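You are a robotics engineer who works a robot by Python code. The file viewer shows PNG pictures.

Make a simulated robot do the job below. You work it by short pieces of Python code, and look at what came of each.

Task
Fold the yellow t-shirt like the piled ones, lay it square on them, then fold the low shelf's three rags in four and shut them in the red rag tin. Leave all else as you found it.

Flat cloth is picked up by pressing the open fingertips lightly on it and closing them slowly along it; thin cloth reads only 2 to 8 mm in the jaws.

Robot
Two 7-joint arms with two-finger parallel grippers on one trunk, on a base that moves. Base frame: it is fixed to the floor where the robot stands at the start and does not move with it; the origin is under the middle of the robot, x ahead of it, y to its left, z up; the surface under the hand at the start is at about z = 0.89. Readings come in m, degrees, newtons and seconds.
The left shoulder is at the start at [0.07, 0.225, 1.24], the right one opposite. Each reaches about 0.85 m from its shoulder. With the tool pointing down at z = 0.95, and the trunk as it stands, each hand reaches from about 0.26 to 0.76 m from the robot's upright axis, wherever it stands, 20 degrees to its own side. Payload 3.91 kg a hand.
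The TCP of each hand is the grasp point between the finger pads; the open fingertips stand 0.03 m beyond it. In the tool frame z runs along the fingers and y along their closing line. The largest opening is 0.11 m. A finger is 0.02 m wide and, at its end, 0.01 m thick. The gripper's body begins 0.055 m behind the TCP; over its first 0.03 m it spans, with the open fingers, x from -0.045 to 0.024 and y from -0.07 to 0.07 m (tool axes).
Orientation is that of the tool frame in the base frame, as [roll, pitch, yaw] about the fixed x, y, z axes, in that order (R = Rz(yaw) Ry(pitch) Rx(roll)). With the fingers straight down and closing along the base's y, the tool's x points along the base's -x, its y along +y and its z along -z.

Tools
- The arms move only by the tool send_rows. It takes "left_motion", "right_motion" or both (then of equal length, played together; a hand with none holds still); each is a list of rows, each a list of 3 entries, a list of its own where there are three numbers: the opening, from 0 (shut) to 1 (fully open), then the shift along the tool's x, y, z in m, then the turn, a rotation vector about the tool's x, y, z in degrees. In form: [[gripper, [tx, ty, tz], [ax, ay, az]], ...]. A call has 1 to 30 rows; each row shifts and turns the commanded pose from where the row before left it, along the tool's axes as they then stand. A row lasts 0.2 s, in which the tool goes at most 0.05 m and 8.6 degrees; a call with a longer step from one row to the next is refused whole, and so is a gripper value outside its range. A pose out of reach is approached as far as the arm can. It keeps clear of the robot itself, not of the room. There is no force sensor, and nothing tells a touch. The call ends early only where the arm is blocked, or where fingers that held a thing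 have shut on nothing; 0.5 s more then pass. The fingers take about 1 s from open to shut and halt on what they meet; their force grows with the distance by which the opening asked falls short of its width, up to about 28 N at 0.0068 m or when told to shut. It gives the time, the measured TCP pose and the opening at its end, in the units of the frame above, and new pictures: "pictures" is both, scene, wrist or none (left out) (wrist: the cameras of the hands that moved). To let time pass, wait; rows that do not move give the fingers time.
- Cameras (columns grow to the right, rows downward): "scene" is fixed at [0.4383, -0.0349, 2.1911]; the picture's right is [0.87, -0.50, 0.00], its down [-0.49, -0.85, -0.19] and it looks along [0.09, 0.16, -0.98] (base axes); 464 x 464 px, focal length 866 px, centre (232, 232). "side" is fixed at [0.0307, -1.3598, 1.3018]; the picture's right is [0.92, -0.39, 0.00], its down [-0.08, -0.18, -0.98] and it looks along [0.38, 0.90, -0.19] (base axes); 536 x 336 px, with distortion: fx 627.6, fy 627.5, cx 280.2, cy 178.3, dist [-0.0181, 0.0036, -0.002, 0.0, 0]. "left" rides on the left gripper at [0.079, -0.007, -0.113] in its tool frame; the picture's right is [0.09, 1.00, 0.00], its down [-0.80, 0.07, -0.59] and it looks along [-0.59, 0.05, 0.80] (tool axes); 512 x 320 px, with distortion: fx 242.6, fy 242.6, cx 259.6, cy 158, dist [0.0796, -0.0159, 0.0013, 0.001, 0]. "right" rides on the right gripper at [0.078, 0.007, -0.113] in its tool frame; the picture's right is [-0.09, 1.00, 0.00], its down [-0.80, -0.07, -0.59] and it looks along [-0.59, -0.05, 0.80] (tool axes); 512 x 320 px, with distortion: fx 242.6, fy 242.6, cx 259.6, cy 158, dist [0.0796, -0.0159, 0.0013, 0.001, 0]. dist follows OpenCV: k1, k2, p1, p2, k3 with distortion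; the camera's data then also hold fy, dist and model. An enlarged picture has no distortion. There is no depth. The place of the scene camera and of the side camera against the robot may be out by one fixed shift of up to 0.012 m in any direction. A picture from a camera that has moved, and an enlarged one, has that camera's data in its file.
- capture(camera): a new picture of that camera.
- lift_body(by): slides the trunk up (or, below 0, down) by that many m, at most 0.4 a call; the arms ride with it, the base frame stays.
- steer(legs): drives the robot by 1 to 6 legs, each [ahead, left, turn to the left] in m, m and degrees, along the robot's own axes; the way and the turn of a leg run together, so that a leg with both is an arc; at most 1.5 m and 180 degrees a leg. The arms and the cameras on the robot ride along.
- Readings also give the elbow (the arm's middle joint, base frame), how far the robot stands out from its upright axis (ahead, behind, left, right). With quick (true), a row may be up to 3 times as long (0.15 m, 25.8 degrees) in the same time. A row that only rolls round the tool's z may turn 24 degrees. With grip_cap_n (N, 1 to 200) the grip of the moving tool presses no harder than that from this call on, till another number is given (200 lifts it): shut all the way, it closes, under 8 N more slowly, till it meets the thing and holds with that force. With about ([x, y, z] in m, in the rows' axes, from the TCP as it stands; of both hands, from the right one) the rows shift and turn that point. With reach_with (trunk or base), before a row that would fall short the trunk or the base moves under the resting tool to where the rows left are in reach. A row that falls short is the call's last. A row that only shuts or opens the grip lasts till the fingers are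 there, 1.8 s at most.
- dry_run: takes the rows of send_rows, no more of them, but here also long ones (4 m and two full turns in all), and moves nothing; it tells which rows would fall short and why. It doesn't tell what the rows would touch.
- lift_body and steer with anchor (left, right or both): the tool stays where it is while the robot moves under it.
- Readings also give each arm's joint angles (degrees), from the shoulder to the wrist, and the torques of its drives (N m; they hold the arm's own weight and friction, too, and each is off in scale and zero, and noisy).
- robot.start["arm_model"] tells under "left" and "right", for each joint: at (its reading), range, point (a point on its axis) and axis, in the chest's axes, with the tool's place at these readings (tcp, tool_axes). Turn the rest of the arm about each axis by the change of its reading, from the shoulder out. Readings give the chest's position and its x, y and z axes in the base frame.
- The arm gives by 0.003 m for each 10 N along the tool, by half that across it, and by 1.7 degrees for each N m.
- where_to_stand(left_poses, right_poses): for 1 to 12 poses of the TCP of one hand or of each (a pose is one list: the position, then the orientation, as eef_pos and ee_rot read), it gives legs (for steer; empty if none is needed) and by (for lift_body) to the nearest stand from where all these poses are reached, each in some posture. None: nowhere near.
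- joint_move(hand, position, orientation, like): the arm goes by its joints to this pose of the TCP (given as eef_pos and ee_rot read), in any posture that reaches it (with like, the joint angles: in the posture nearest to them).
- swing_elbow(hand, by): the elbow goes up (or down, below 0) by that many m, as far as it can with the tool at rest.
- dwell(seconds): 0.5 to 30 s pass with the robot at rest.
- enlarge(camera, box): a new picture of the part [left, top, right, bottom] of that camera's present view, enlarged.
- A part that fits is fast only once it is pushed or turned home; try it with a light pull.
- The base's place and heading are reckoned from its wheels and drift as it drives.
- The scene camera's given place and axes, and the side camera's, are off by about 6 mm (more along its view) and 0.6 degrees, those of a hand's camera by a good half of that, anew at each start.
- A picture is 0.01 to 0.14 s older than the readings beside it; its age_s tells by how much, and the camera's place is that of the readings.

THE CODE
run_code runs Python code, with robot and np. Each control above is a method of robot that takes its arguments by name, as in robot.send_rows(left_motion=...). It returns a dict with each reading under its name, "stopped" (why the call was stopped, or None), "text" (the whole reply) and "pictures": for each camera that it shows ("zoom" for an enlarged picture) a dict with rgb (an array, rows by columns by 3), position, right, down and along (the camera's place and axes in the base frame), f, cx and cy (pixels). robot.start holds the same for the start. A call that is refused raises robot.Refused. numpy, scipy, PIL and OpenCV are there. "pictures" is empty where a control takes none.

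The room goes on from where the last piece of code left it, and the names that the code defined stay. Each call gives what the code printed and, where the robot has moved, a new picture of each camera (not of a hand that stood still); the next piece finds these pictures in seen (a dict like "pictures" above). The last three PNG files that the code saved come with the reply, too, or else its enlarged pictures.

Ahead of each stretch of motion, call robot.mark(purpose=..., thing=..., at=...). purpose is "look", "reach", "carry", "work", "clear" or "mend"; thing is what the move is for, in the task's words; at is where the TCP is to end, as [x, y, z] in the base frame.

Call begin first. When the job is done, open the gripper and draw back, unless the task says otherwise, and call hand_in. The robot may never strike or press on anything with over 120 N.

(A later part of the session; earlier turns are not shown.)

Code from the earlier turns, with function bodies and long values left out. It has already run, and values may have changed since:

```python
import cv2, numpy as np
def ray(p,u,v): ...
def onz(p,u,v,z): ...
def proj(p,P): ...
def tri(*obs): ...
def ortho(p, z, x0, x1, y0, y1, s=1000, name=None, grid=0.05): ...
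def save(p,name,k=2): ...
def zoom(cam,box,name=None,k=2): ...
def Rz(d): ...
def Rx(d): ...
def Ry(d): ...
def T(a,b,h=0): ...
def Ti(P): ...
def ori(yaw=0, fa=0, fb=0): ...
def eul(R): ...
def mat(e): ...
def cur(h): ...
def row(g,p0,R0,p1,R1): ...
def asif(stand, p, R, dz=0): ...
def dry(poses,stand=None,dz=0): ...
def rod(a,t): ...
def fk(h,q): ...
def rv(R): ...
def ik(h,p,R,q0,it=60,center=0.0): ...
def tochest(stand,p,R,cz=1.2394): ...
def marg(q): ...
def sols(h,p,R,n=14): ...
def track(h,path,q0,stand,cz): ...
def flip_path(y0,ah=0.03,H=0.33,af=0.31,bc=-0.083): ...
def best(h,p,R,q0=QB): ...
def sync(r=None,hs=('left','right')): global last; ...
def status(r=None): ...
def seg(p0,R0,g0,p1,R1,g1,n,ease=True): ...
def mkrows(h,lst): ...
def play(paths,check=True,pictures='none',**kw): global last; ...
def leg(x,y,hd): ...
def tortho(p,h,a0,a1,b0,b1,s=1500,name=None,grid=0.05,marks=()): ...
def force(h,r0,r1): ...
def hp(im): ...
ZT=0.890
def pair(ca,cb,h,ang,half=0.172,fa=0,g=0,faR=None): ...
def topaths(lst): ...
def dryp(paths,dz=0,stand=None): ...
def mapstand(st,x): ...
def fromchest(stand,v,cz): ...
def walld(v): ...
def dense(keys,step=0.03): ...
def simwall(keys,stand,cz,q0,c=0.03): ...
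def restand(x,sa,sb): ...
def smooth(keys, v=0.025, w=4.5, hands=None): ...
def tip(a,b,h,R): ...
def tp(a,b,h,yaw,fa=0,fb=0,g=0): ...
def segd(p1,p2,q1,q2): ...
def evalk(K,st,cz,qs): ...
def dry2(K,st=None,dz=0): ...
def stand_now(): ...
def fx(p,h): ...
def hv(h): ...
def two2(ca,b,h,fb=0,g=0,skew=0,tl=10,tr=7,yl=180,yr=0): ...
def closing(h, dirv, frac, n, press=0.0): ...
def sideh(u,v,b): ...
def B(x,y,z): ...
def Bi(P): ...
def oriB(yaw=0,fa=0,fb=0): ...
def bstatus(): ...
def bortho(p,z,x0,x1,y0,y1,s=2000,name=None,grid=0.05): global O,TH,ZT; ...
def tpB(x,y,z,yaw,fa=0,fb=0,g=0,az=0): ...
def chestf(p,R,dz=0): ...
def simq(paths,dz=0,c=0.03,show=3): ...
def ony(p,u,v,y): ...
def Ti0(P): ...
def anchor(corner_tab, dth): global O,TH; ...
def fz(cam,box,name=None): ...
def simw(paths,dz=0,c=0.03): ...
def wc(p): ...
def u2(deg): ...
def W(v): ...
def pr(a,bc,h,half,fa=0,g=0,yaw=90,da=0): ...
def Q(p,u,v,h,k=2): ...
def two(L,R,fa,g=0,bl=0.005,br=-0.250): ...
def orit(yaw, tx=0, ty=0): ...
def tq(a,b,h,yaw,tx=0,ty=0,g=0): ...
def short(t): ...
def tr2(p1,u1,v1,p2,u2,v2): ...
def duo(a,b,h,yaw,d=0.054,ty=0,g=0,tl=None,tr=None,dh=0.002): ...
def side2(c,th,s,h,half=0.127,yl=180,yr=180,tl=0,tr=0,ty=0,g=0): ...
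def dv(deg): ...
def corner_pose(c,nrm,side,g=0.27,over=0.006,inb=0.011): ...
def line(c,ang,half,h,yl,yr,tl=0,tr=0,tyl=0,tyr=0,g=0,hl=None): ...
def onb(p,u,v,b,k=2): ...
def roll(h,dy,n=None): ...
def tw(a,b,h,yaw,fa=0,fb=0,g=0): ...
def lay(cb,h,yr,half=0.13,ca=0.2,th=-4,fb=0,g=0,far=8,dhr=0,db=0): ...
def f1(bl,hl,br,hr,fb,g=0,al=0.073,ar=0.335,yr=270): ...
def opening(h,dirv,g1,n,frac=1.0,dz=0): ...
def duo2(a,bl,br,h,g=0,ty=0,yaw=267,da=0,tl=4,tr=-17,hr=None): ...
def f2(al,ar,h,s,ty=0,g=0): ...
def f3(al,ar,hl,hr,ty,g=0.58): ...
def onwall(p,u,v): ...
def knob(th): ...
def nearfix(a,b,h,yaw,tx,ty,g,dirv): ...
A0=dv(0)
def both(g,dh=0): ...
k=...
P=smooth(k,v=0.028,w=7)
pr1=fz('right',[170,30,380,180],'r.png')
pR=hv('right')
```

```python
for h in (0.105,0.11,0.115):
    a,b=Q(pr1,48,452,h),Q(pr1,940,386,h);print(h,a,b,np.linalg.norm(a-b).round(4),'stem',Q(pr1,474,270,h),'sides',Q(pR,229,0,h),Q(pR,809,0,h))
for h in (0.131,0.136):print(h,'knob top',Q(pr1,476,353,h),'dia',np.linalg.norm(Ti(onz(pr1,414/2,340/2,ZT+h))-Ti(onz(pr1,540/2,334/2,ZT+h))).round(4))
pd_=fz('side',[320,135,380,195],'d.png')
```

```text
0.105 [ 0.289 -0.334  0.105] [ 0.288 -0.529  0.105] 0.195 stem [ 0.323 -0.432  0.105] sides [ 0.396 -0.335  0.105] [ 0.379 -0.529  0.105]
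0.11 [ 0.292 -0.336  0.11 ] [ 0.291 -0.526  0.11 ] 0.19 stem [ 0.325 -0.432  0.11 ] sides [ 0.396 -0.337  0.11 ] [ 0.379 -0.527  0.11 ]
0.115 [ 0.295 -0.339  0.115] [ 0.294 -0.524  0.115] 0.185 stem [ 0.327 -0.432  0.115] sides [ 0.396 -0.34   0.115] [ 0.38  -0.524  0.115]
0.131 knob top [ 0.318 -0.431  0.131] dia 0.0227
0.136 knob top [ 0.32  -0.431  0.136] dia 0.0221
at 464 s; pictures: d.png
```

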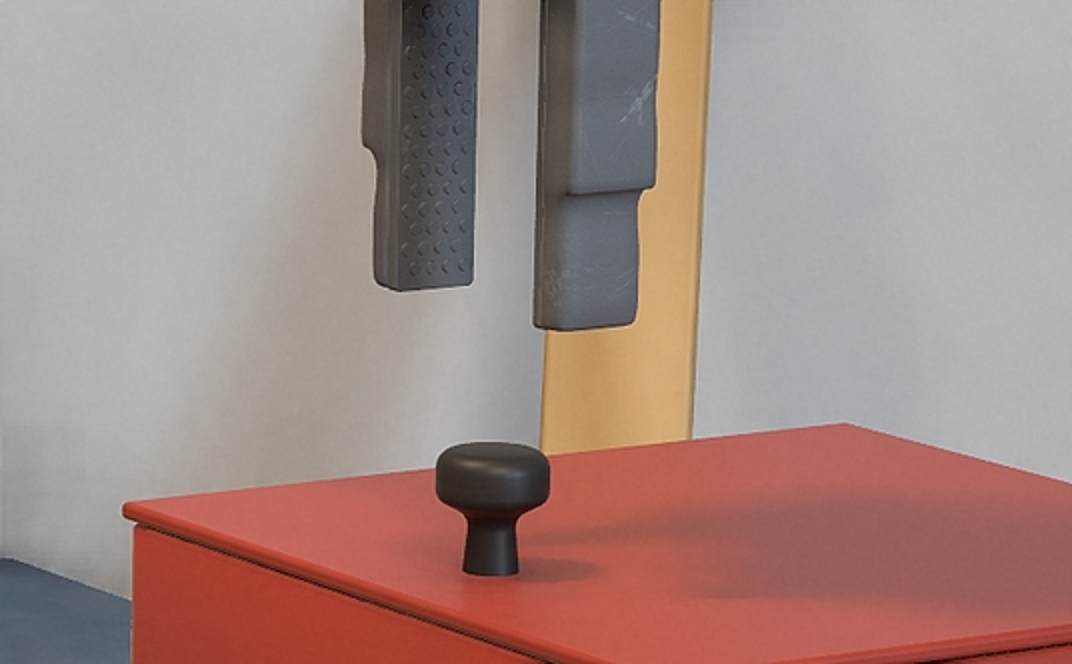

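```python
HG=np.array([0.485,0.107]);KN=np.array([0.319,0.130])
def kp(th,g,dh=-0.0095,fa=0):
    a,h=knob(th);return {'right':tp(a,-0.431,h+dh,180,fa,0,g)}
ok=play(smooth([kp(0,0.36)],v=0.014));
ok=ok and play({'right':[kp(0,0)['right']]*2},grip_cap_n=14);status()
robot.mark(purpose='work',thing='red rag tin lid (open)',at=list(kp(105,0)['right'][0]))
ok=ok and play(smooth([kp(5,0),kp(11,0)],v=0.009));status()
pd_=fz('side',[300,130,445,255],'d.png')
```

```text
t 467.0 stopped None base [0.2146, 0.0771, 19.1] chest z 1.4189
  left tab [0.251 0.07  0.16 ] rot [-179.9, -0.3, 28.5] gap 0.0437 lag [ 0.9  0.1 -0.2] q [  95   32 -116   95  -66    2  -18] elb [0.408, 0.532, 1.432]
  right tab [ 0.318 -0.431  0.15 ] rot [179.7, 0.1, 3.0] gap 0.0234 lag [-1.1 -0.1 -0.3] q [  93   69 -116  106  -68   -6  -38] elb [0.555, -0.336, 1.417]
t 468.6 stopped None base [0.2146, 0.0771, 19.2] chest z 1.4167
  left tab [0.251 0.07  0.16 ] rot [-179.9, -0.3, 28.5] gap 0.0437 lag [ 1.2  0.1 -0.1] q [  95   32 -117   96  -66    2  -18] elb [0.408, 0.532, 1.432]
  right tab [ 0.325 -0.431  0.181] rot [179.9, 0.2, 3.0] gap 0.0234 lag [-1.7 -0.1 -0.5] q [ 100   70 -117  108  -72   -2  -38] elb [0.551, -0.338, 1.428]
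at 469 s; pictures: scene, right, side, d.png
```

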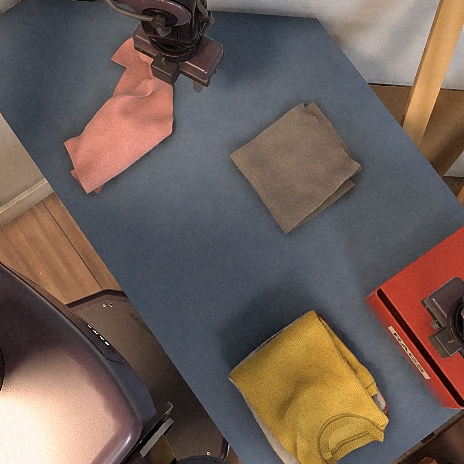

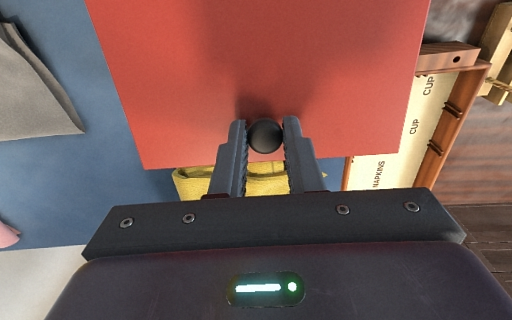

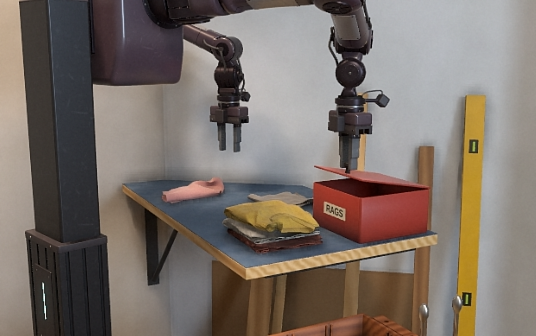

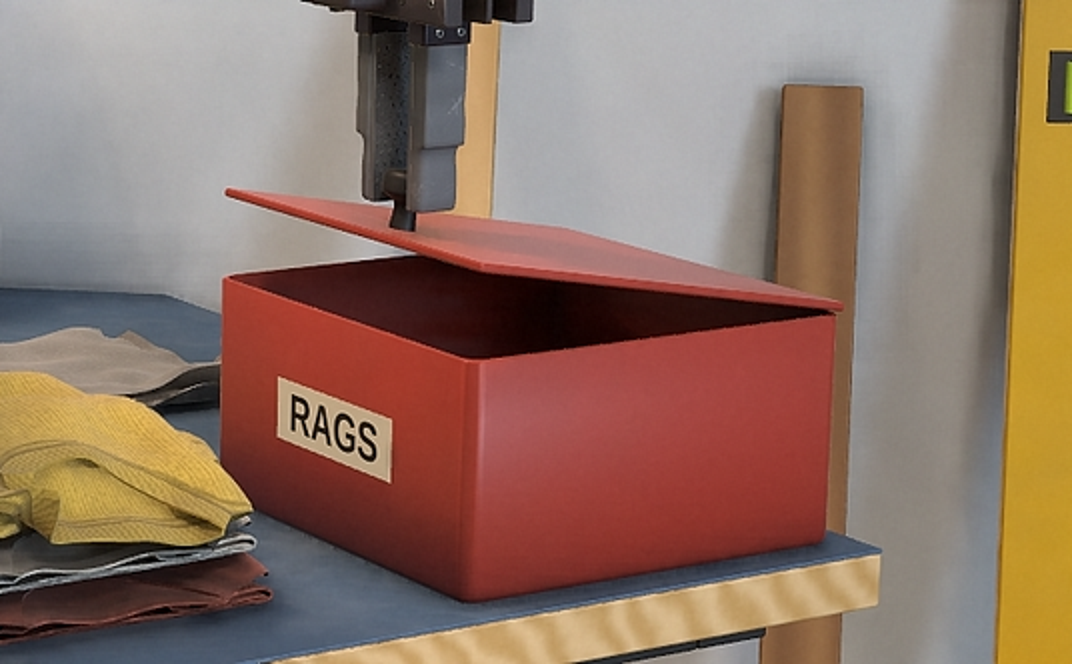

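```python
ok=play(smooth([kp(t,0) for t in (20,30,40,50,60)],v=0.016));status()
pd_=fz('side',[300,130,445,255],'d.png');zoom('side',[330,90,450,200],'d2.png');
```

```text
t 471.3 stopped None base [0.2146, 0.0771, 19.2] chest z 1.4163
  left tab [0.25  0.069 0.16 ] rot [-179.9, -0.3, 28.5] gap 0.0437 lag [ 0.4 -0.5 -0.3] q [  96   32 -118   96  -65    2  -17] elb [0.41, 0.531, 1.435]
  right tab [ 0.419 -0.432  0.286] rot [179.9, 0.2, 2.9] gap 0.0234 lag [-3.1 -0.8  3.1] q [ 117   56 -125   88  -79   15  -45] elb [0.585, -0.289, 1.489]
at 471 s; pictures: scene, right, side, d.png, d2.png
```

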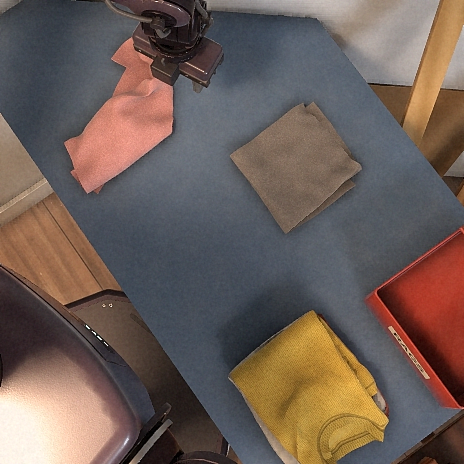

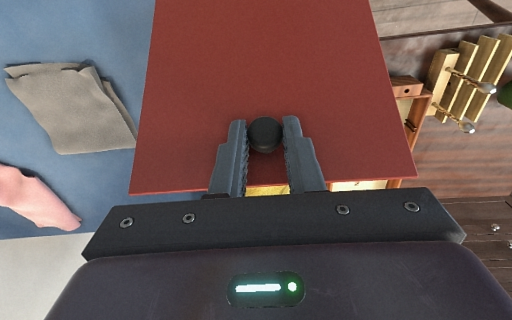

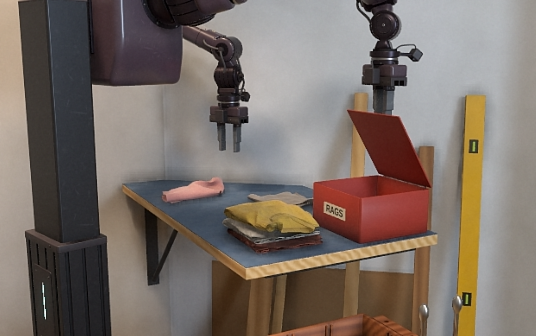

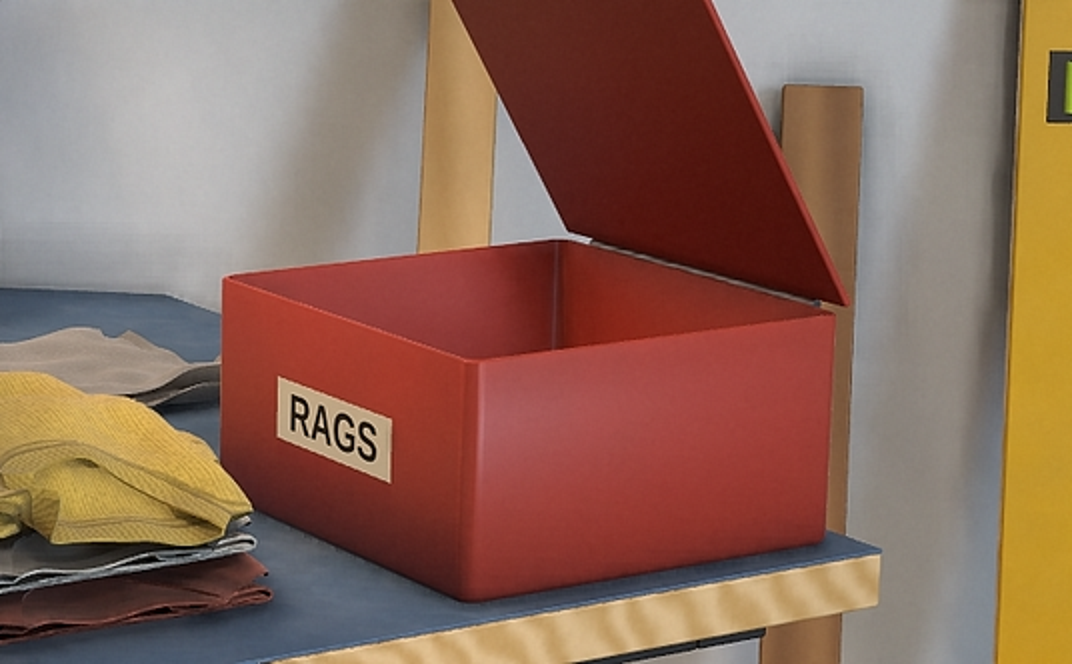

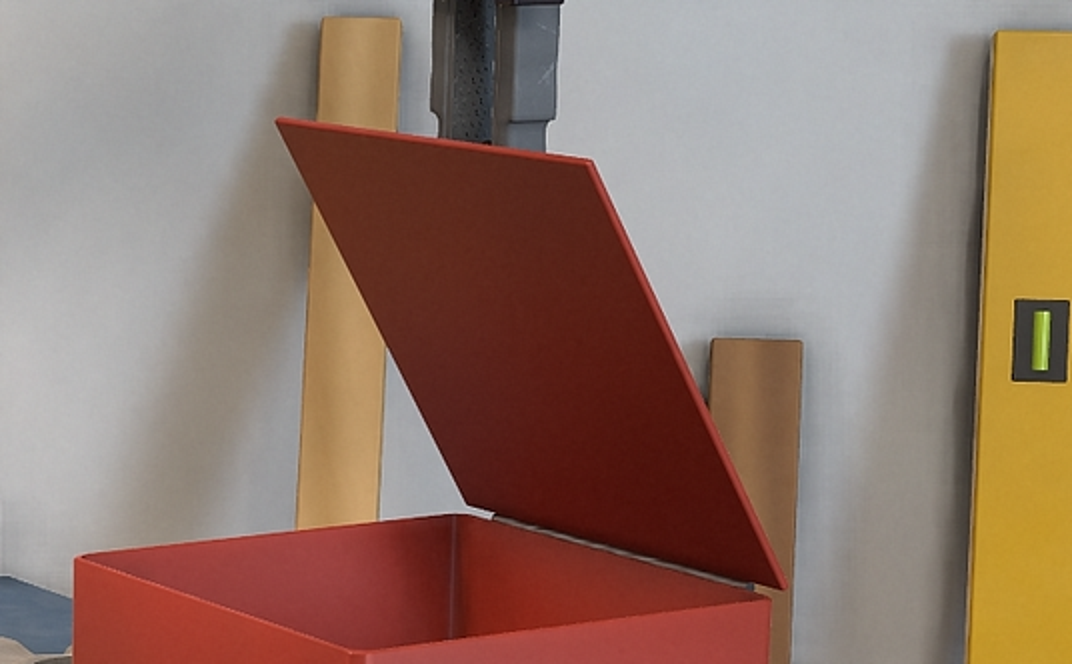

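```python
HG=np.array([0.488,0.111])
ok=play(smooth([kp(t,0) for t in (68,76,84)],v=0.014));status()
pd_=fz('side',[300,130,445,255],'d.png');zoom('side',[360,90,480,200],'d2.png');
```

```text
t 473.0 stopped None base [0.2146, 0.0771, 19.2] chest z 1.4163
  left tab [0.251 0.07  0.16 ] rot [-179.9, -0.3, 28.5] gap 0.0437 lag [ 1.  -0.1 -0.5] q [  96   32 -118   96  -65    2  -17] elb [0.409, 0.532, 1.435]
  right tab [ 0.488 -0.431  0.302] rot [180.0, 0.1, 3.0] gap 0.0234 lag [-1.  -0.6  0.1] q [ 113   44 -126   66  -79   23  -55] elb [0.615, -0.233, 1.495]
at 473 s; pictures: scene, right, side, d.png, d2.png
```

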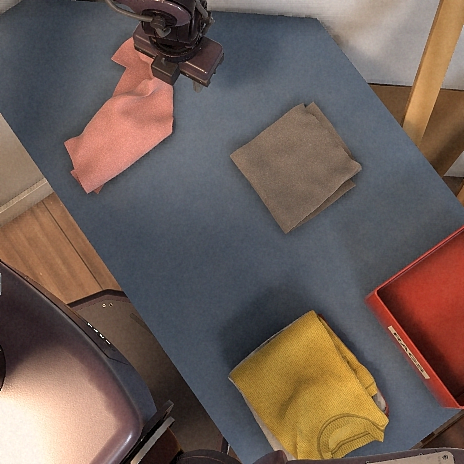

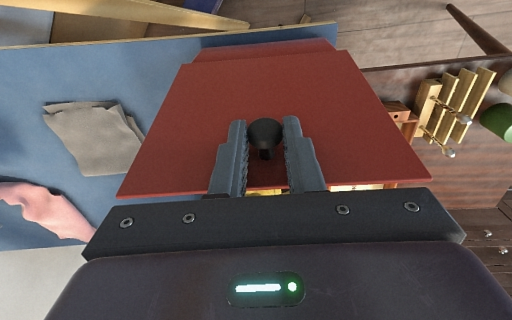

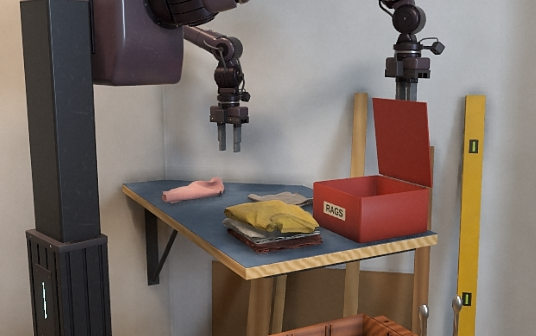

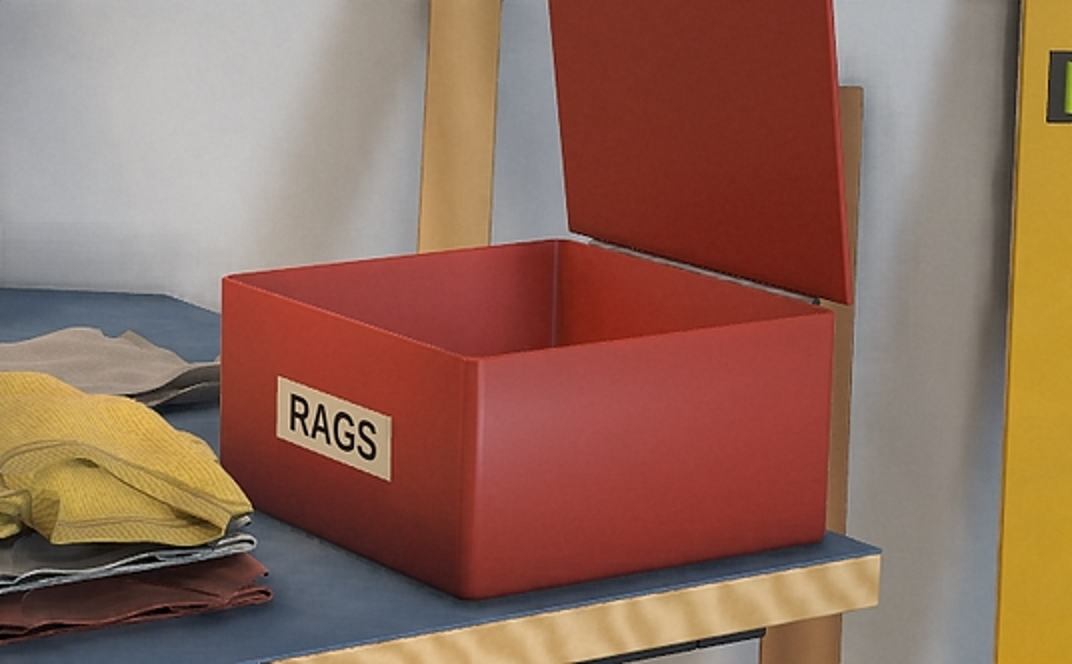

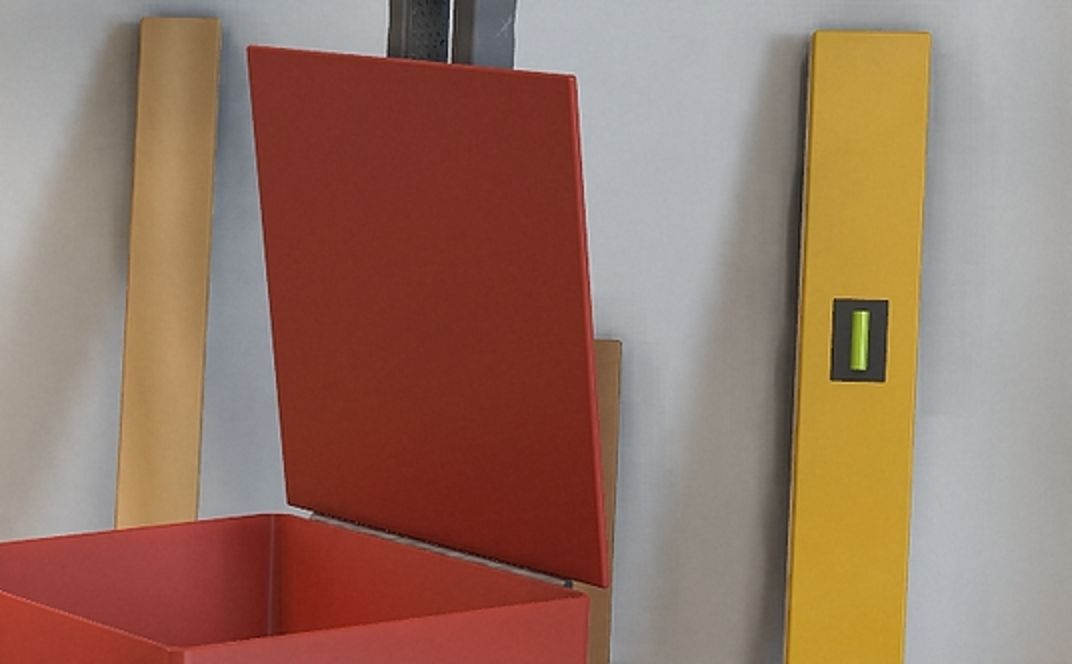

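```python
HG=np.array([0.4875,0.1095])
ok=play(smooth([kp(t,0) for t in (91,98)],v=0.01));status()
pd_=fz('side',[300,130,445,255],'d.png');zoom('side',[370,75,470,200],'d2.png');
```

```text
t 474.4 stopped None base [0.2147, 0.0771, 19.2] chest z 1.4163
  left tab [0.251 0.07  0.159] rot [-179.9, -0.3, 28.5] gap 0.0437 lag [ 0.9 -0.3 -0.6] q [  96   32 -118   96  -65    2  -17] elb [0.409, 0.531, 1.435]
  right tab [ 0.532 -0.432  0.296] rot [179.8, -0.1, 3.0] gap 0.0234 lag [ 0.6 -0.9  2.5] q [ 107   33 -129   46  -78   30  -63] elb [0.637, -0.178, 1.482]
at 474 s; pictures: scene, right, side, d.png, d2.png
```

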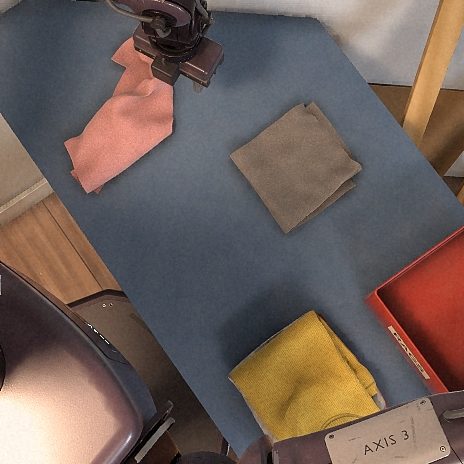

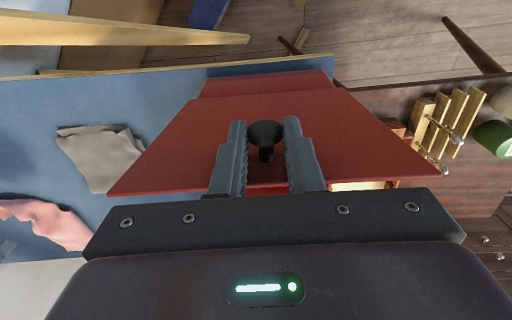

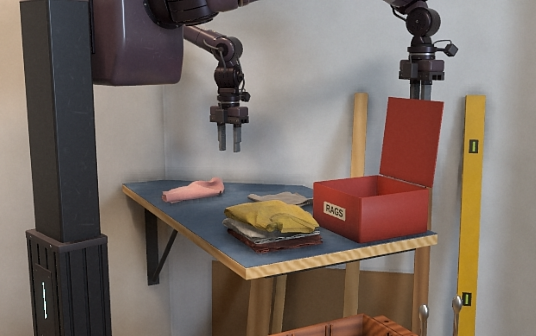

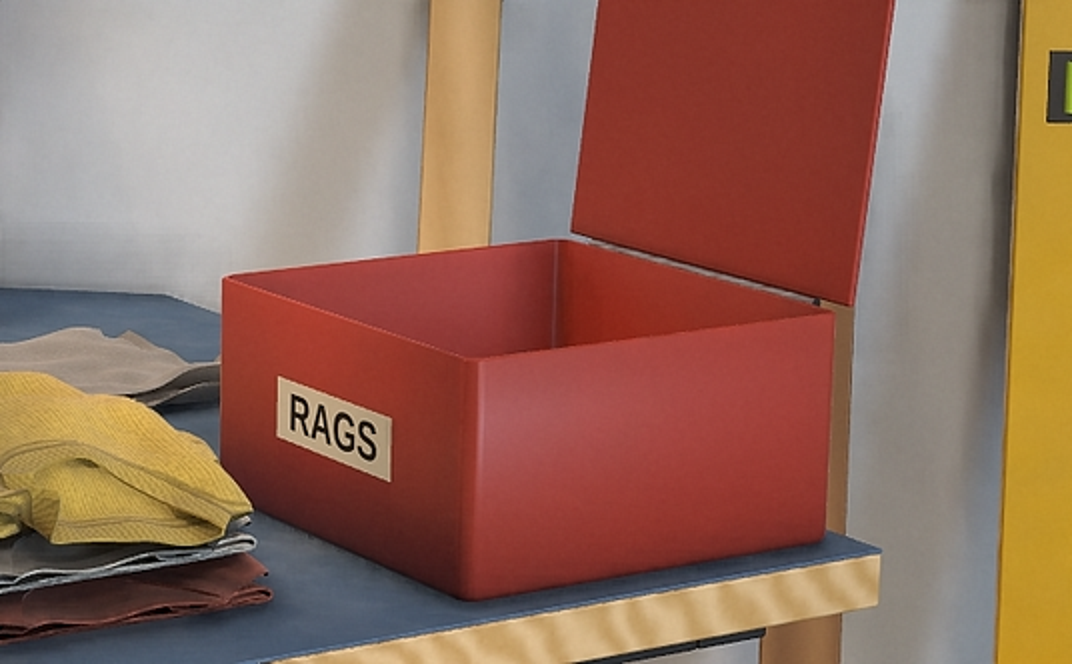

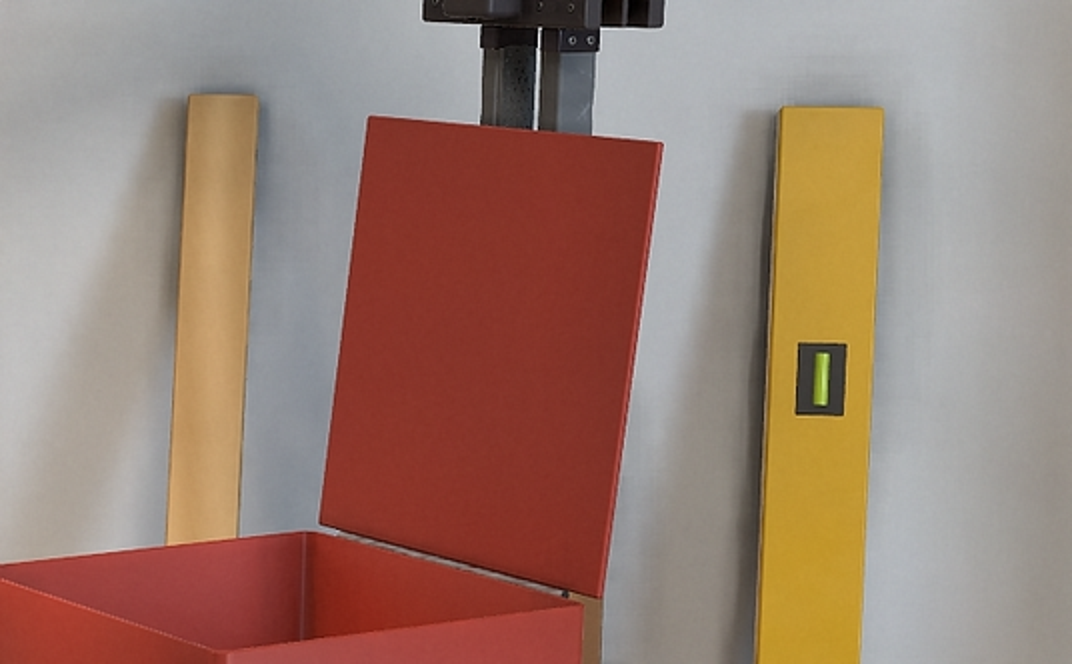

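```python
robot.mark(purpose='clear',thing='red rag tin lid',at=list(kp(98,0,0.05)['right'][0]))
x=kp(98,0.4,-0.0075)['right']
ok=play({'right':[(x[0],x[1],0.3),x,x]},grip_cap_n=200);status()
zoom('side',[370,75,470,200],'d2.png');
```

```text
t 476.1 stopped None base [0.2146, 0.0771, 19.2] chest z 1.4163
  left tab [0.251 0.07  0.16 ] rot [-179.9, -0.2, 28.0] gap 0.0437 lag [ 1.   0.3 -0.4] q [  96   32 -118   96  -65    2  -17] elb [0.409, 0.531, 1.436]
  right tab [ 0.529 -0.43   0.297] rot [179.9, -0.1, 2.9] gap 0.0445 lag [-1.8  0.5  1. ] q [ 108   34 -129   47  -78   30  -63] elb [0.635, -0.182, 1.483]
at 476 s; pictures: scene, right, side, d2.png
```

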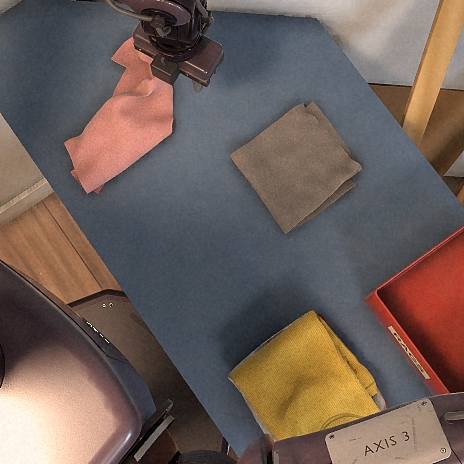

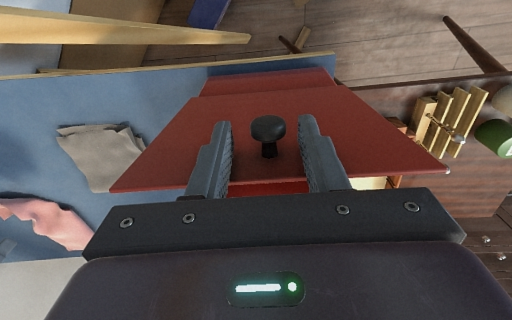

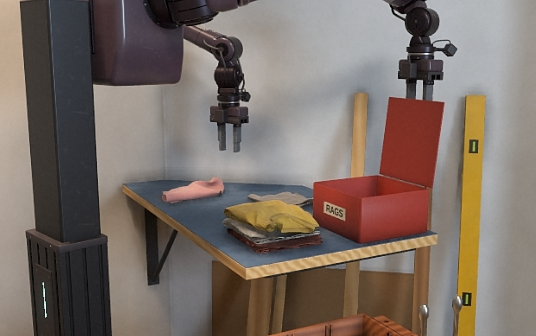

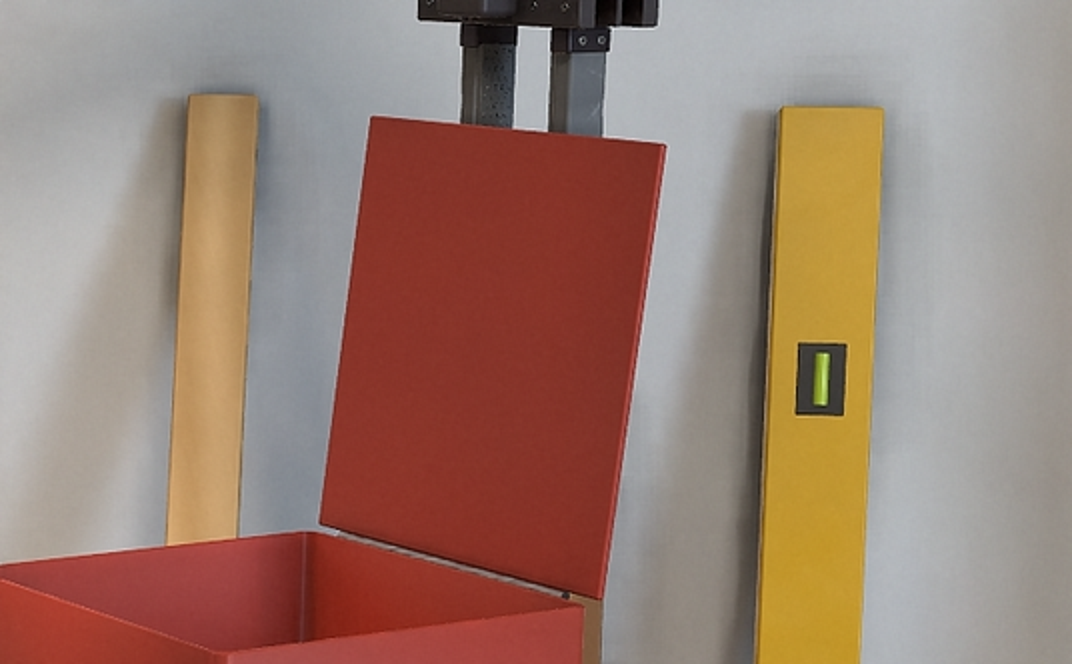

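```python
k=[{'right':tp(0.545,-0.431,0.283,180,2,0,0.4)},{'right':tp(0.553,-0.431,0.325,180,5,0,0.45)}]
P=smooth(k,v=0.012);simw(P)
ok=play(P);status()
pd_=fz('side',[370,75,470,200],'d2.png');
```

```text
right err 0.000 marg 5 elbow-wall 0.579 wrist-wall 0.354 cam-wall 0.295 [ 113.   30. -134.   44.  -78.   34.  -64.]
t 477.8 stopped None base [0.2146, 0.0771, 19.2] chest z 1.4163
  left tab [0.251 0.07  0.16 ] rot [-179.9, -0.2, 28.0] gap 0.0437 lag [ 0.9  0.6 -0.5] q [  96   32 -118   96  -65    2  -17] elb [0.409, 0.531, 1.436]
  right tab [ 0.549 -0.431  0.356] rot [-179.9, -5.2, 3.1] gap 0.0484 lag [-1.6  0.3  0.7] q [ 113   33 -129   45  -80   29  -65] elb [0.629, -0.18, 1.508]
at 478 s; pictures: scene, right, side, d2.png
```

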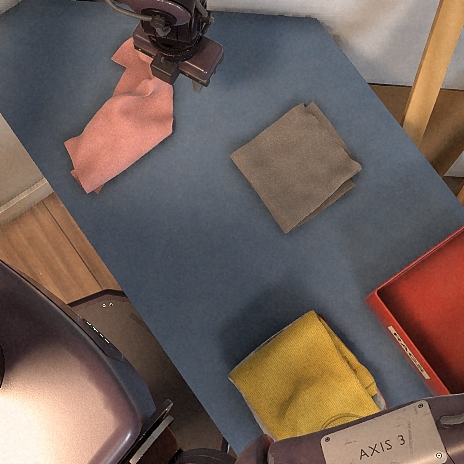

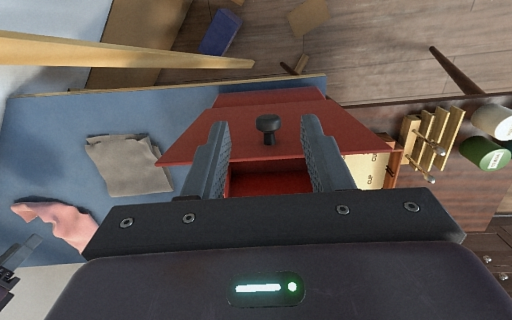

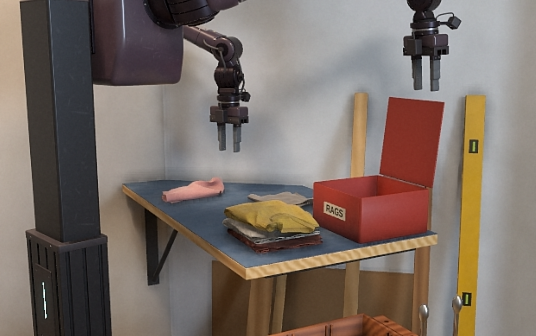

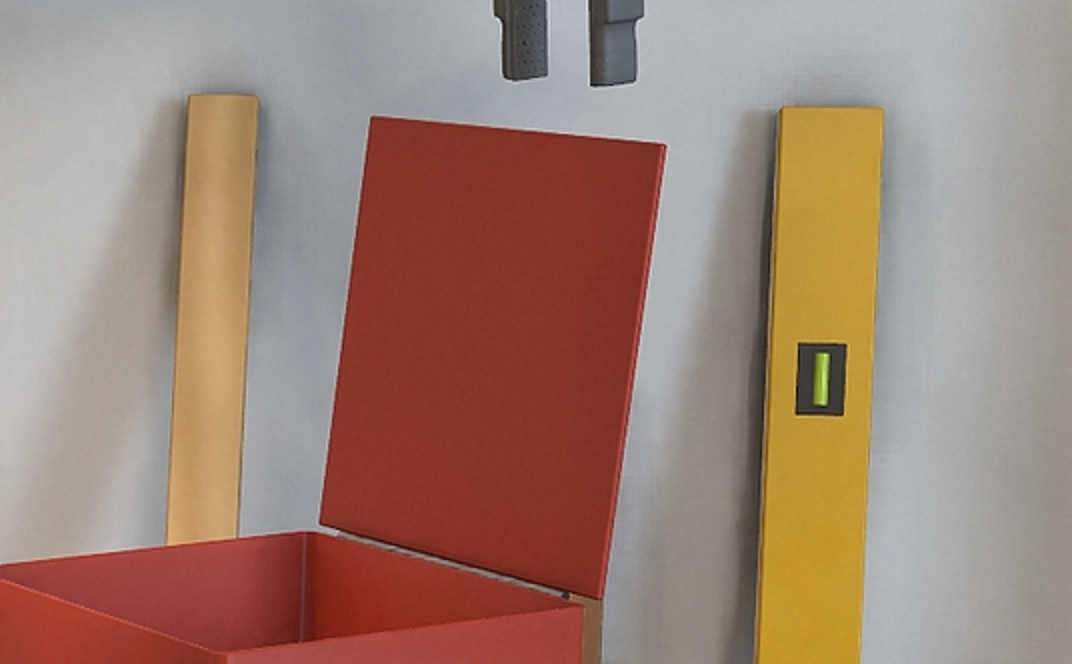

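```python
robot.mark(purpose='reach',thing='folded grey rag',at=list(T(0.324,-0.104,0.06)))
g=0.93
k=[{'right':tp(0.47,-0.40,0.335,170,3,0,0.55)},{'right':tp(0.37,-0.26,0.24,130,0,0,0.75)},{'right':tp(0.33,-0.13,0.09,95,0,0,g)},{'right':tp(0.324,-0.104,0.04,90,0,0,g)}]
P=smooth(k,v=0.032,w=7);simw(P)
ok=play(P);status()
pR=hv('right');save(pR,'r.png',2)
a=tortho(pR,0.008,0.22,0.44,-0.22,0.0,2600,grid=0.02,name='o.png')
zoom('side',[220,150,340,225],'d.png');
```

```text
right err 0.000 marg 1 elbow-wall 0.478 wrist-wall 0.250 cam-wall 0.304 [  83.    6. -120.   68.  -59.    4.   80.]
t 482.8 stopped None base [0.2146, 0.0771, 19.2] chest z 1.4159
  left tab [0.251 0.072 0.159] rot [180.0, -0.1, 28.0] gap 0.0437 lag [ 0.6  1.7 -0.8] q [  96   32 -118   96  -65    2  -17] elb [0.409, 0.531, 1.435]
  right tab [ 0.324 -0.103  0.07 ] rot [180.0, 0.1, -86.6] gap 0.101 lag [-0.3  1.  -0.5] q [  82    8 -117   69  -61    2   79] elb [0.637, -0.043, 1.365]
at 483 s; pictures: scene, right, side, r.png, o.png, d.png
```

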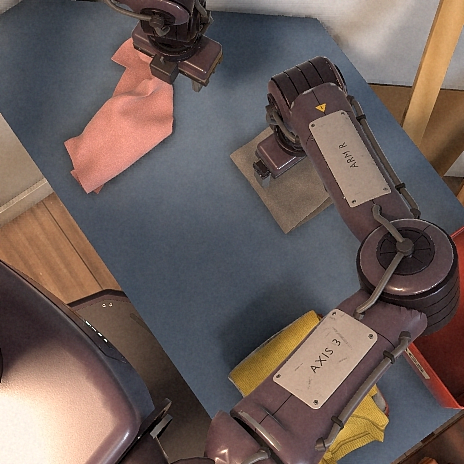

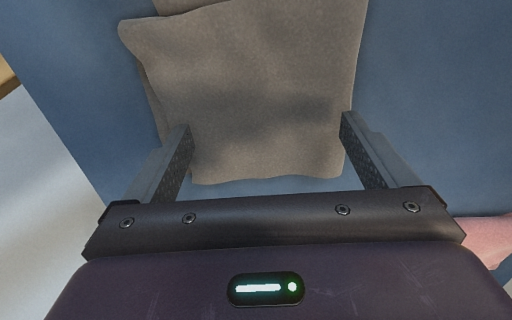

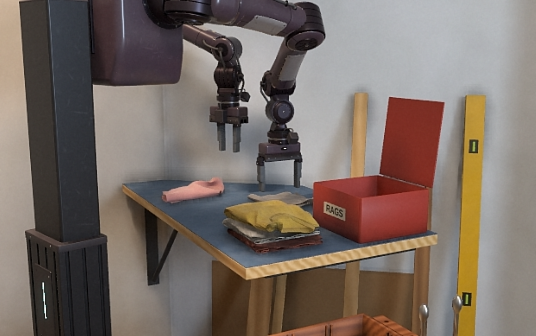

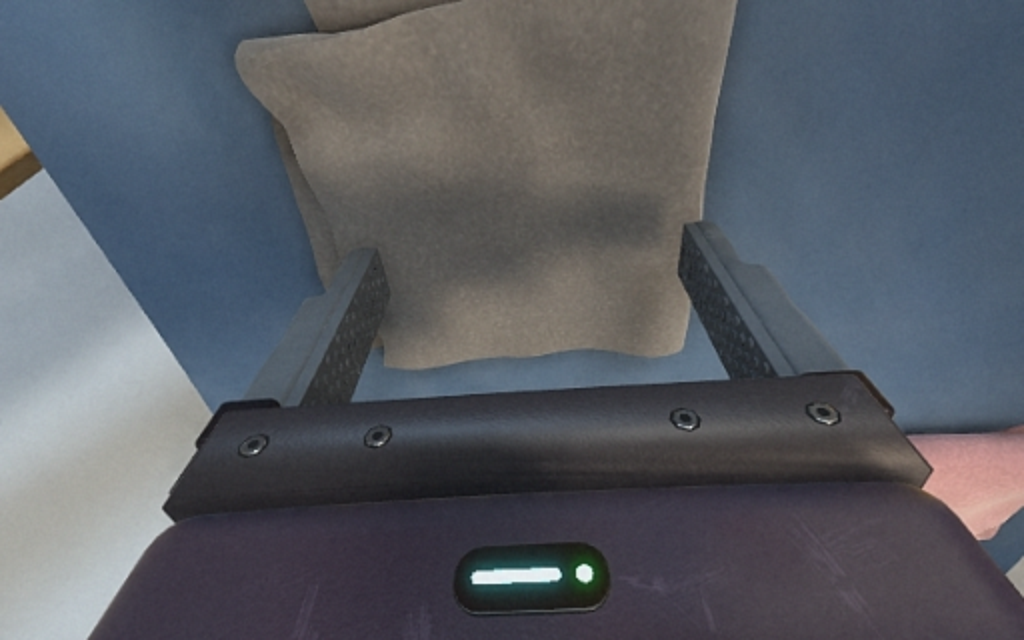

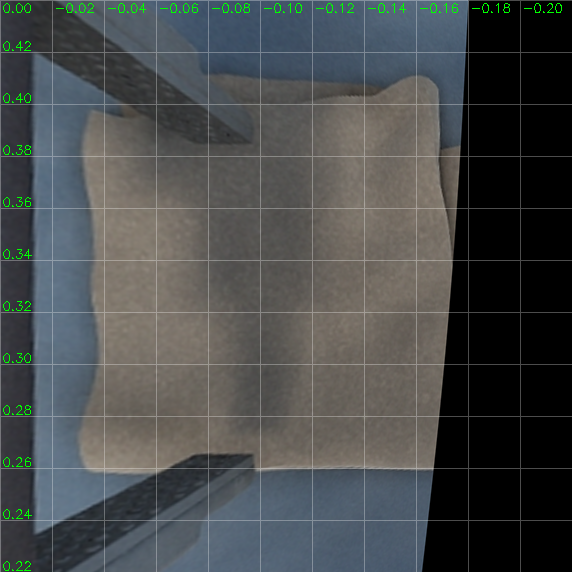

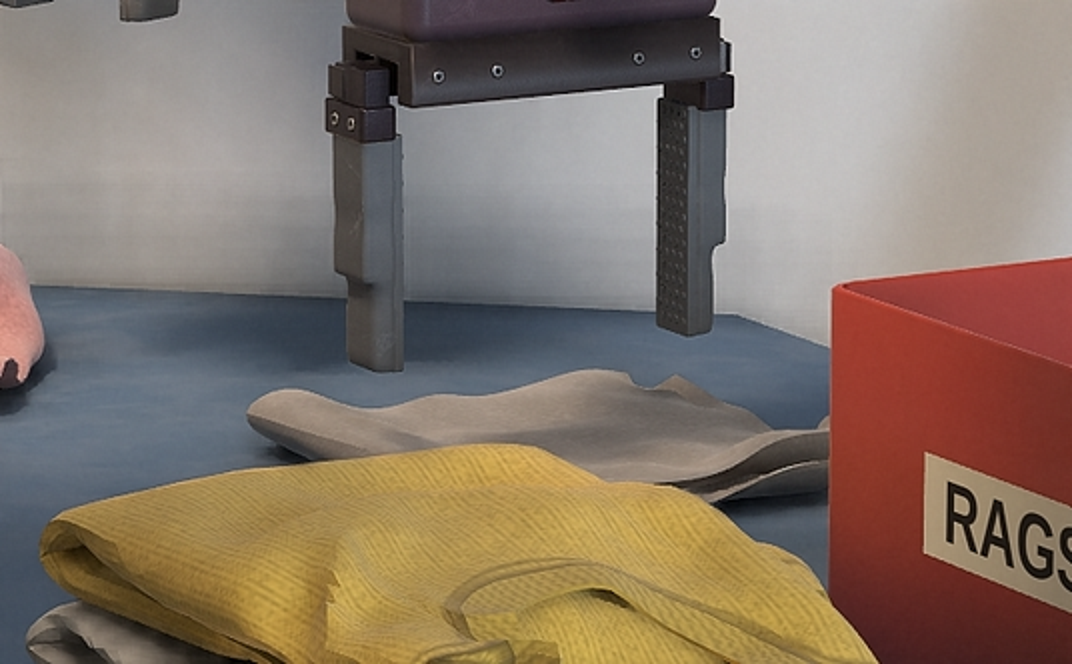

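```python
ok=play(smooth([{'right':tp(0.322,-0.104,0.003,90,0,0,0.92)}],v=0.013));status()
ok=ok and play({'right':closing('right',dv(0),0.0,14)});status()
pR=hv('right');save(pR,'r.png',2)
zoom('side',[220,150,340,225],'d.png');fz('scene',[200,80,380,260],'s.png');
```

```text
t 484.3 stopped None base [0.2146, 0.0771, 19.2] chest z 1.4159
  left tab [0.25  0.072 0.159] rot [180.0, -0.1, 28.0] gap 0.0437 lag [ 0.2  1.7 -1.1] q [  96   32 -118   96  -65    2  -18] elb [0.409, 0.531, 1.435]
  right tab [ 0.322 -0.103  0.034] rot [179.6, 0.0, -86.6] gap 0.101 lag [-0.6  1.4  1.3] q [  78    5 -118   63  -58    2   76] elb [0.629, -0.032, 1.342]
t 495.1 stopped None base [0.2146, 0.0771, 19.2] chest z 1.416
  left tab [0.25  0.072 0.16 ] rot [180.0, -0.2, 28.0] gap 0.0437 lag [ 0.2  1.8 -0.5] q [  96   32 -118   96  -65    2  -18] elb [0.409, 0.531, 1.435]
  right tab [ 0.323 -0.103  0.035] rot [-180.0, -0.1, -86.7] gap 0.0066 lag [0.4 1.5 2. ] q [  78    5 -118   63  -58    1   77] elb [0.629, -0.033, 1.342]
at 495 s; pictures: scene, right, side, r.png, d.png, s.png
```

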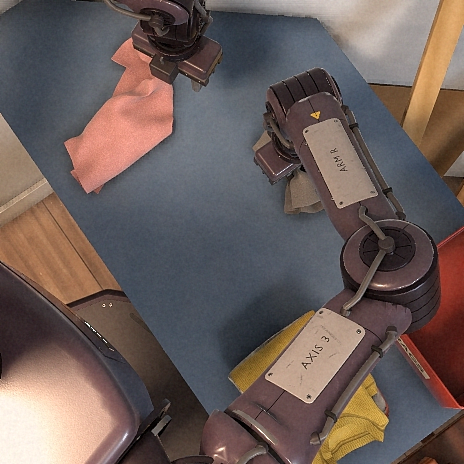

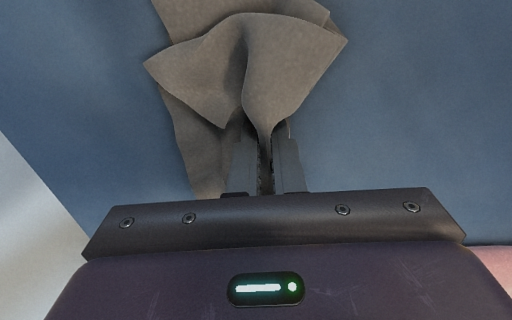

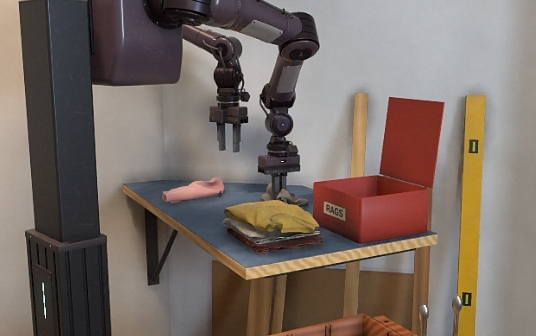

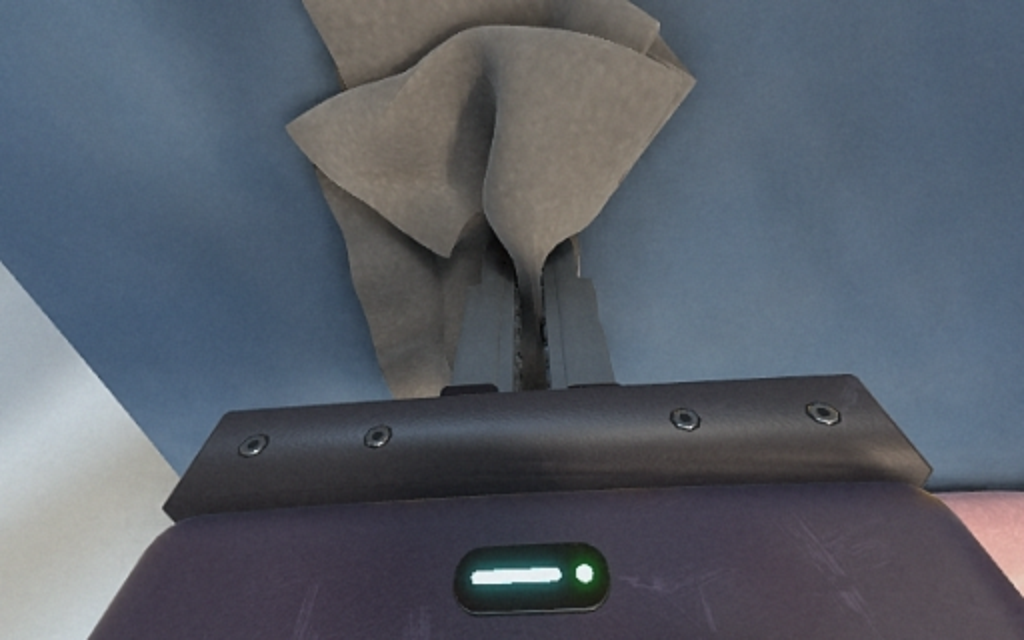

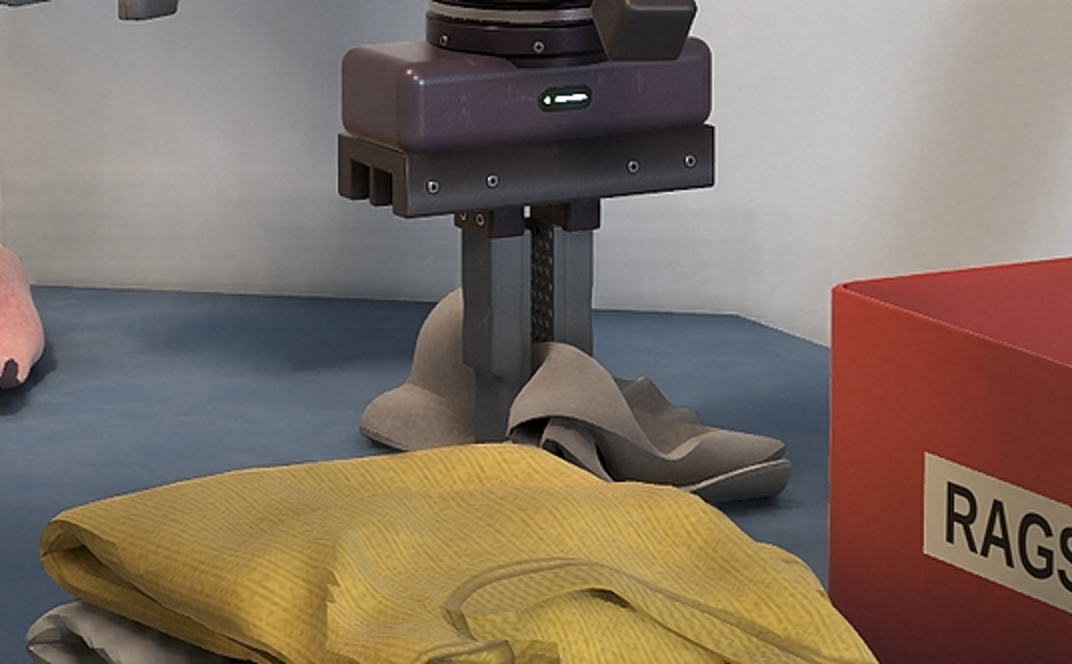

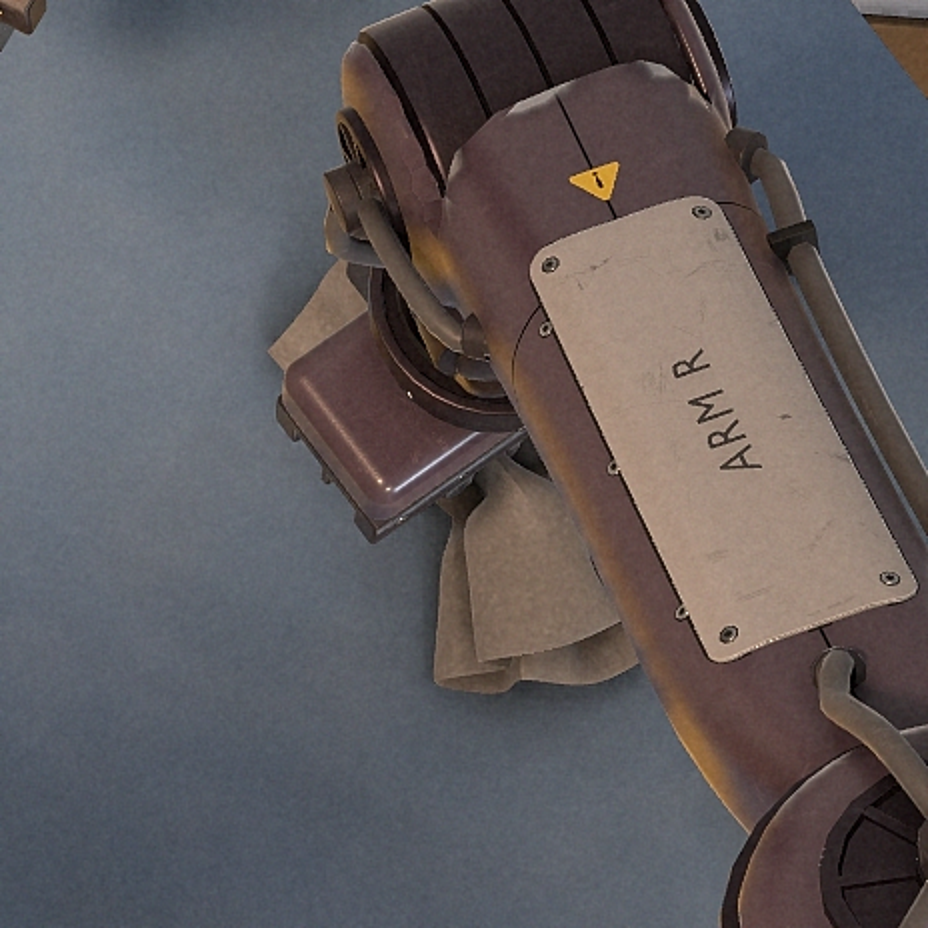

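```python
status()
```

```text
t 495.1 stopped None base [0.2146, 0.0771, 19.2] chest z 1.416
  left tab [0.25  0.072 0.16 ] rot [180.0, -0.2, 28.0] gap 0.0437 lag [ 0.2  1.8 -0.5] q [  96   32 -118   96  -65    2  -18] elb [0.409, 0.531, 1.435]
  right tab [ 0.323 -0.103  0.035] rot [-180.0, -0.1, -86.7] gap 0.0066 lag [0.4 1.5 2. ] q [  78    5 -118   63  -58    1   77] elb [0.629, -0.033, 1.342]
at 495 s; pictures: none, as the robot has not moved
```

```python
s=wc(robot.capture(camera='scene')['pictures']['scene']);save(s,'s.png')
d=wc(robot.capture(camera='side')['pictures']['side']);save(d,'d.png')
r=hv('right');save(r,'r.png')
```

```text
at 495 s; pictures: s.png, d.png, r.png
```

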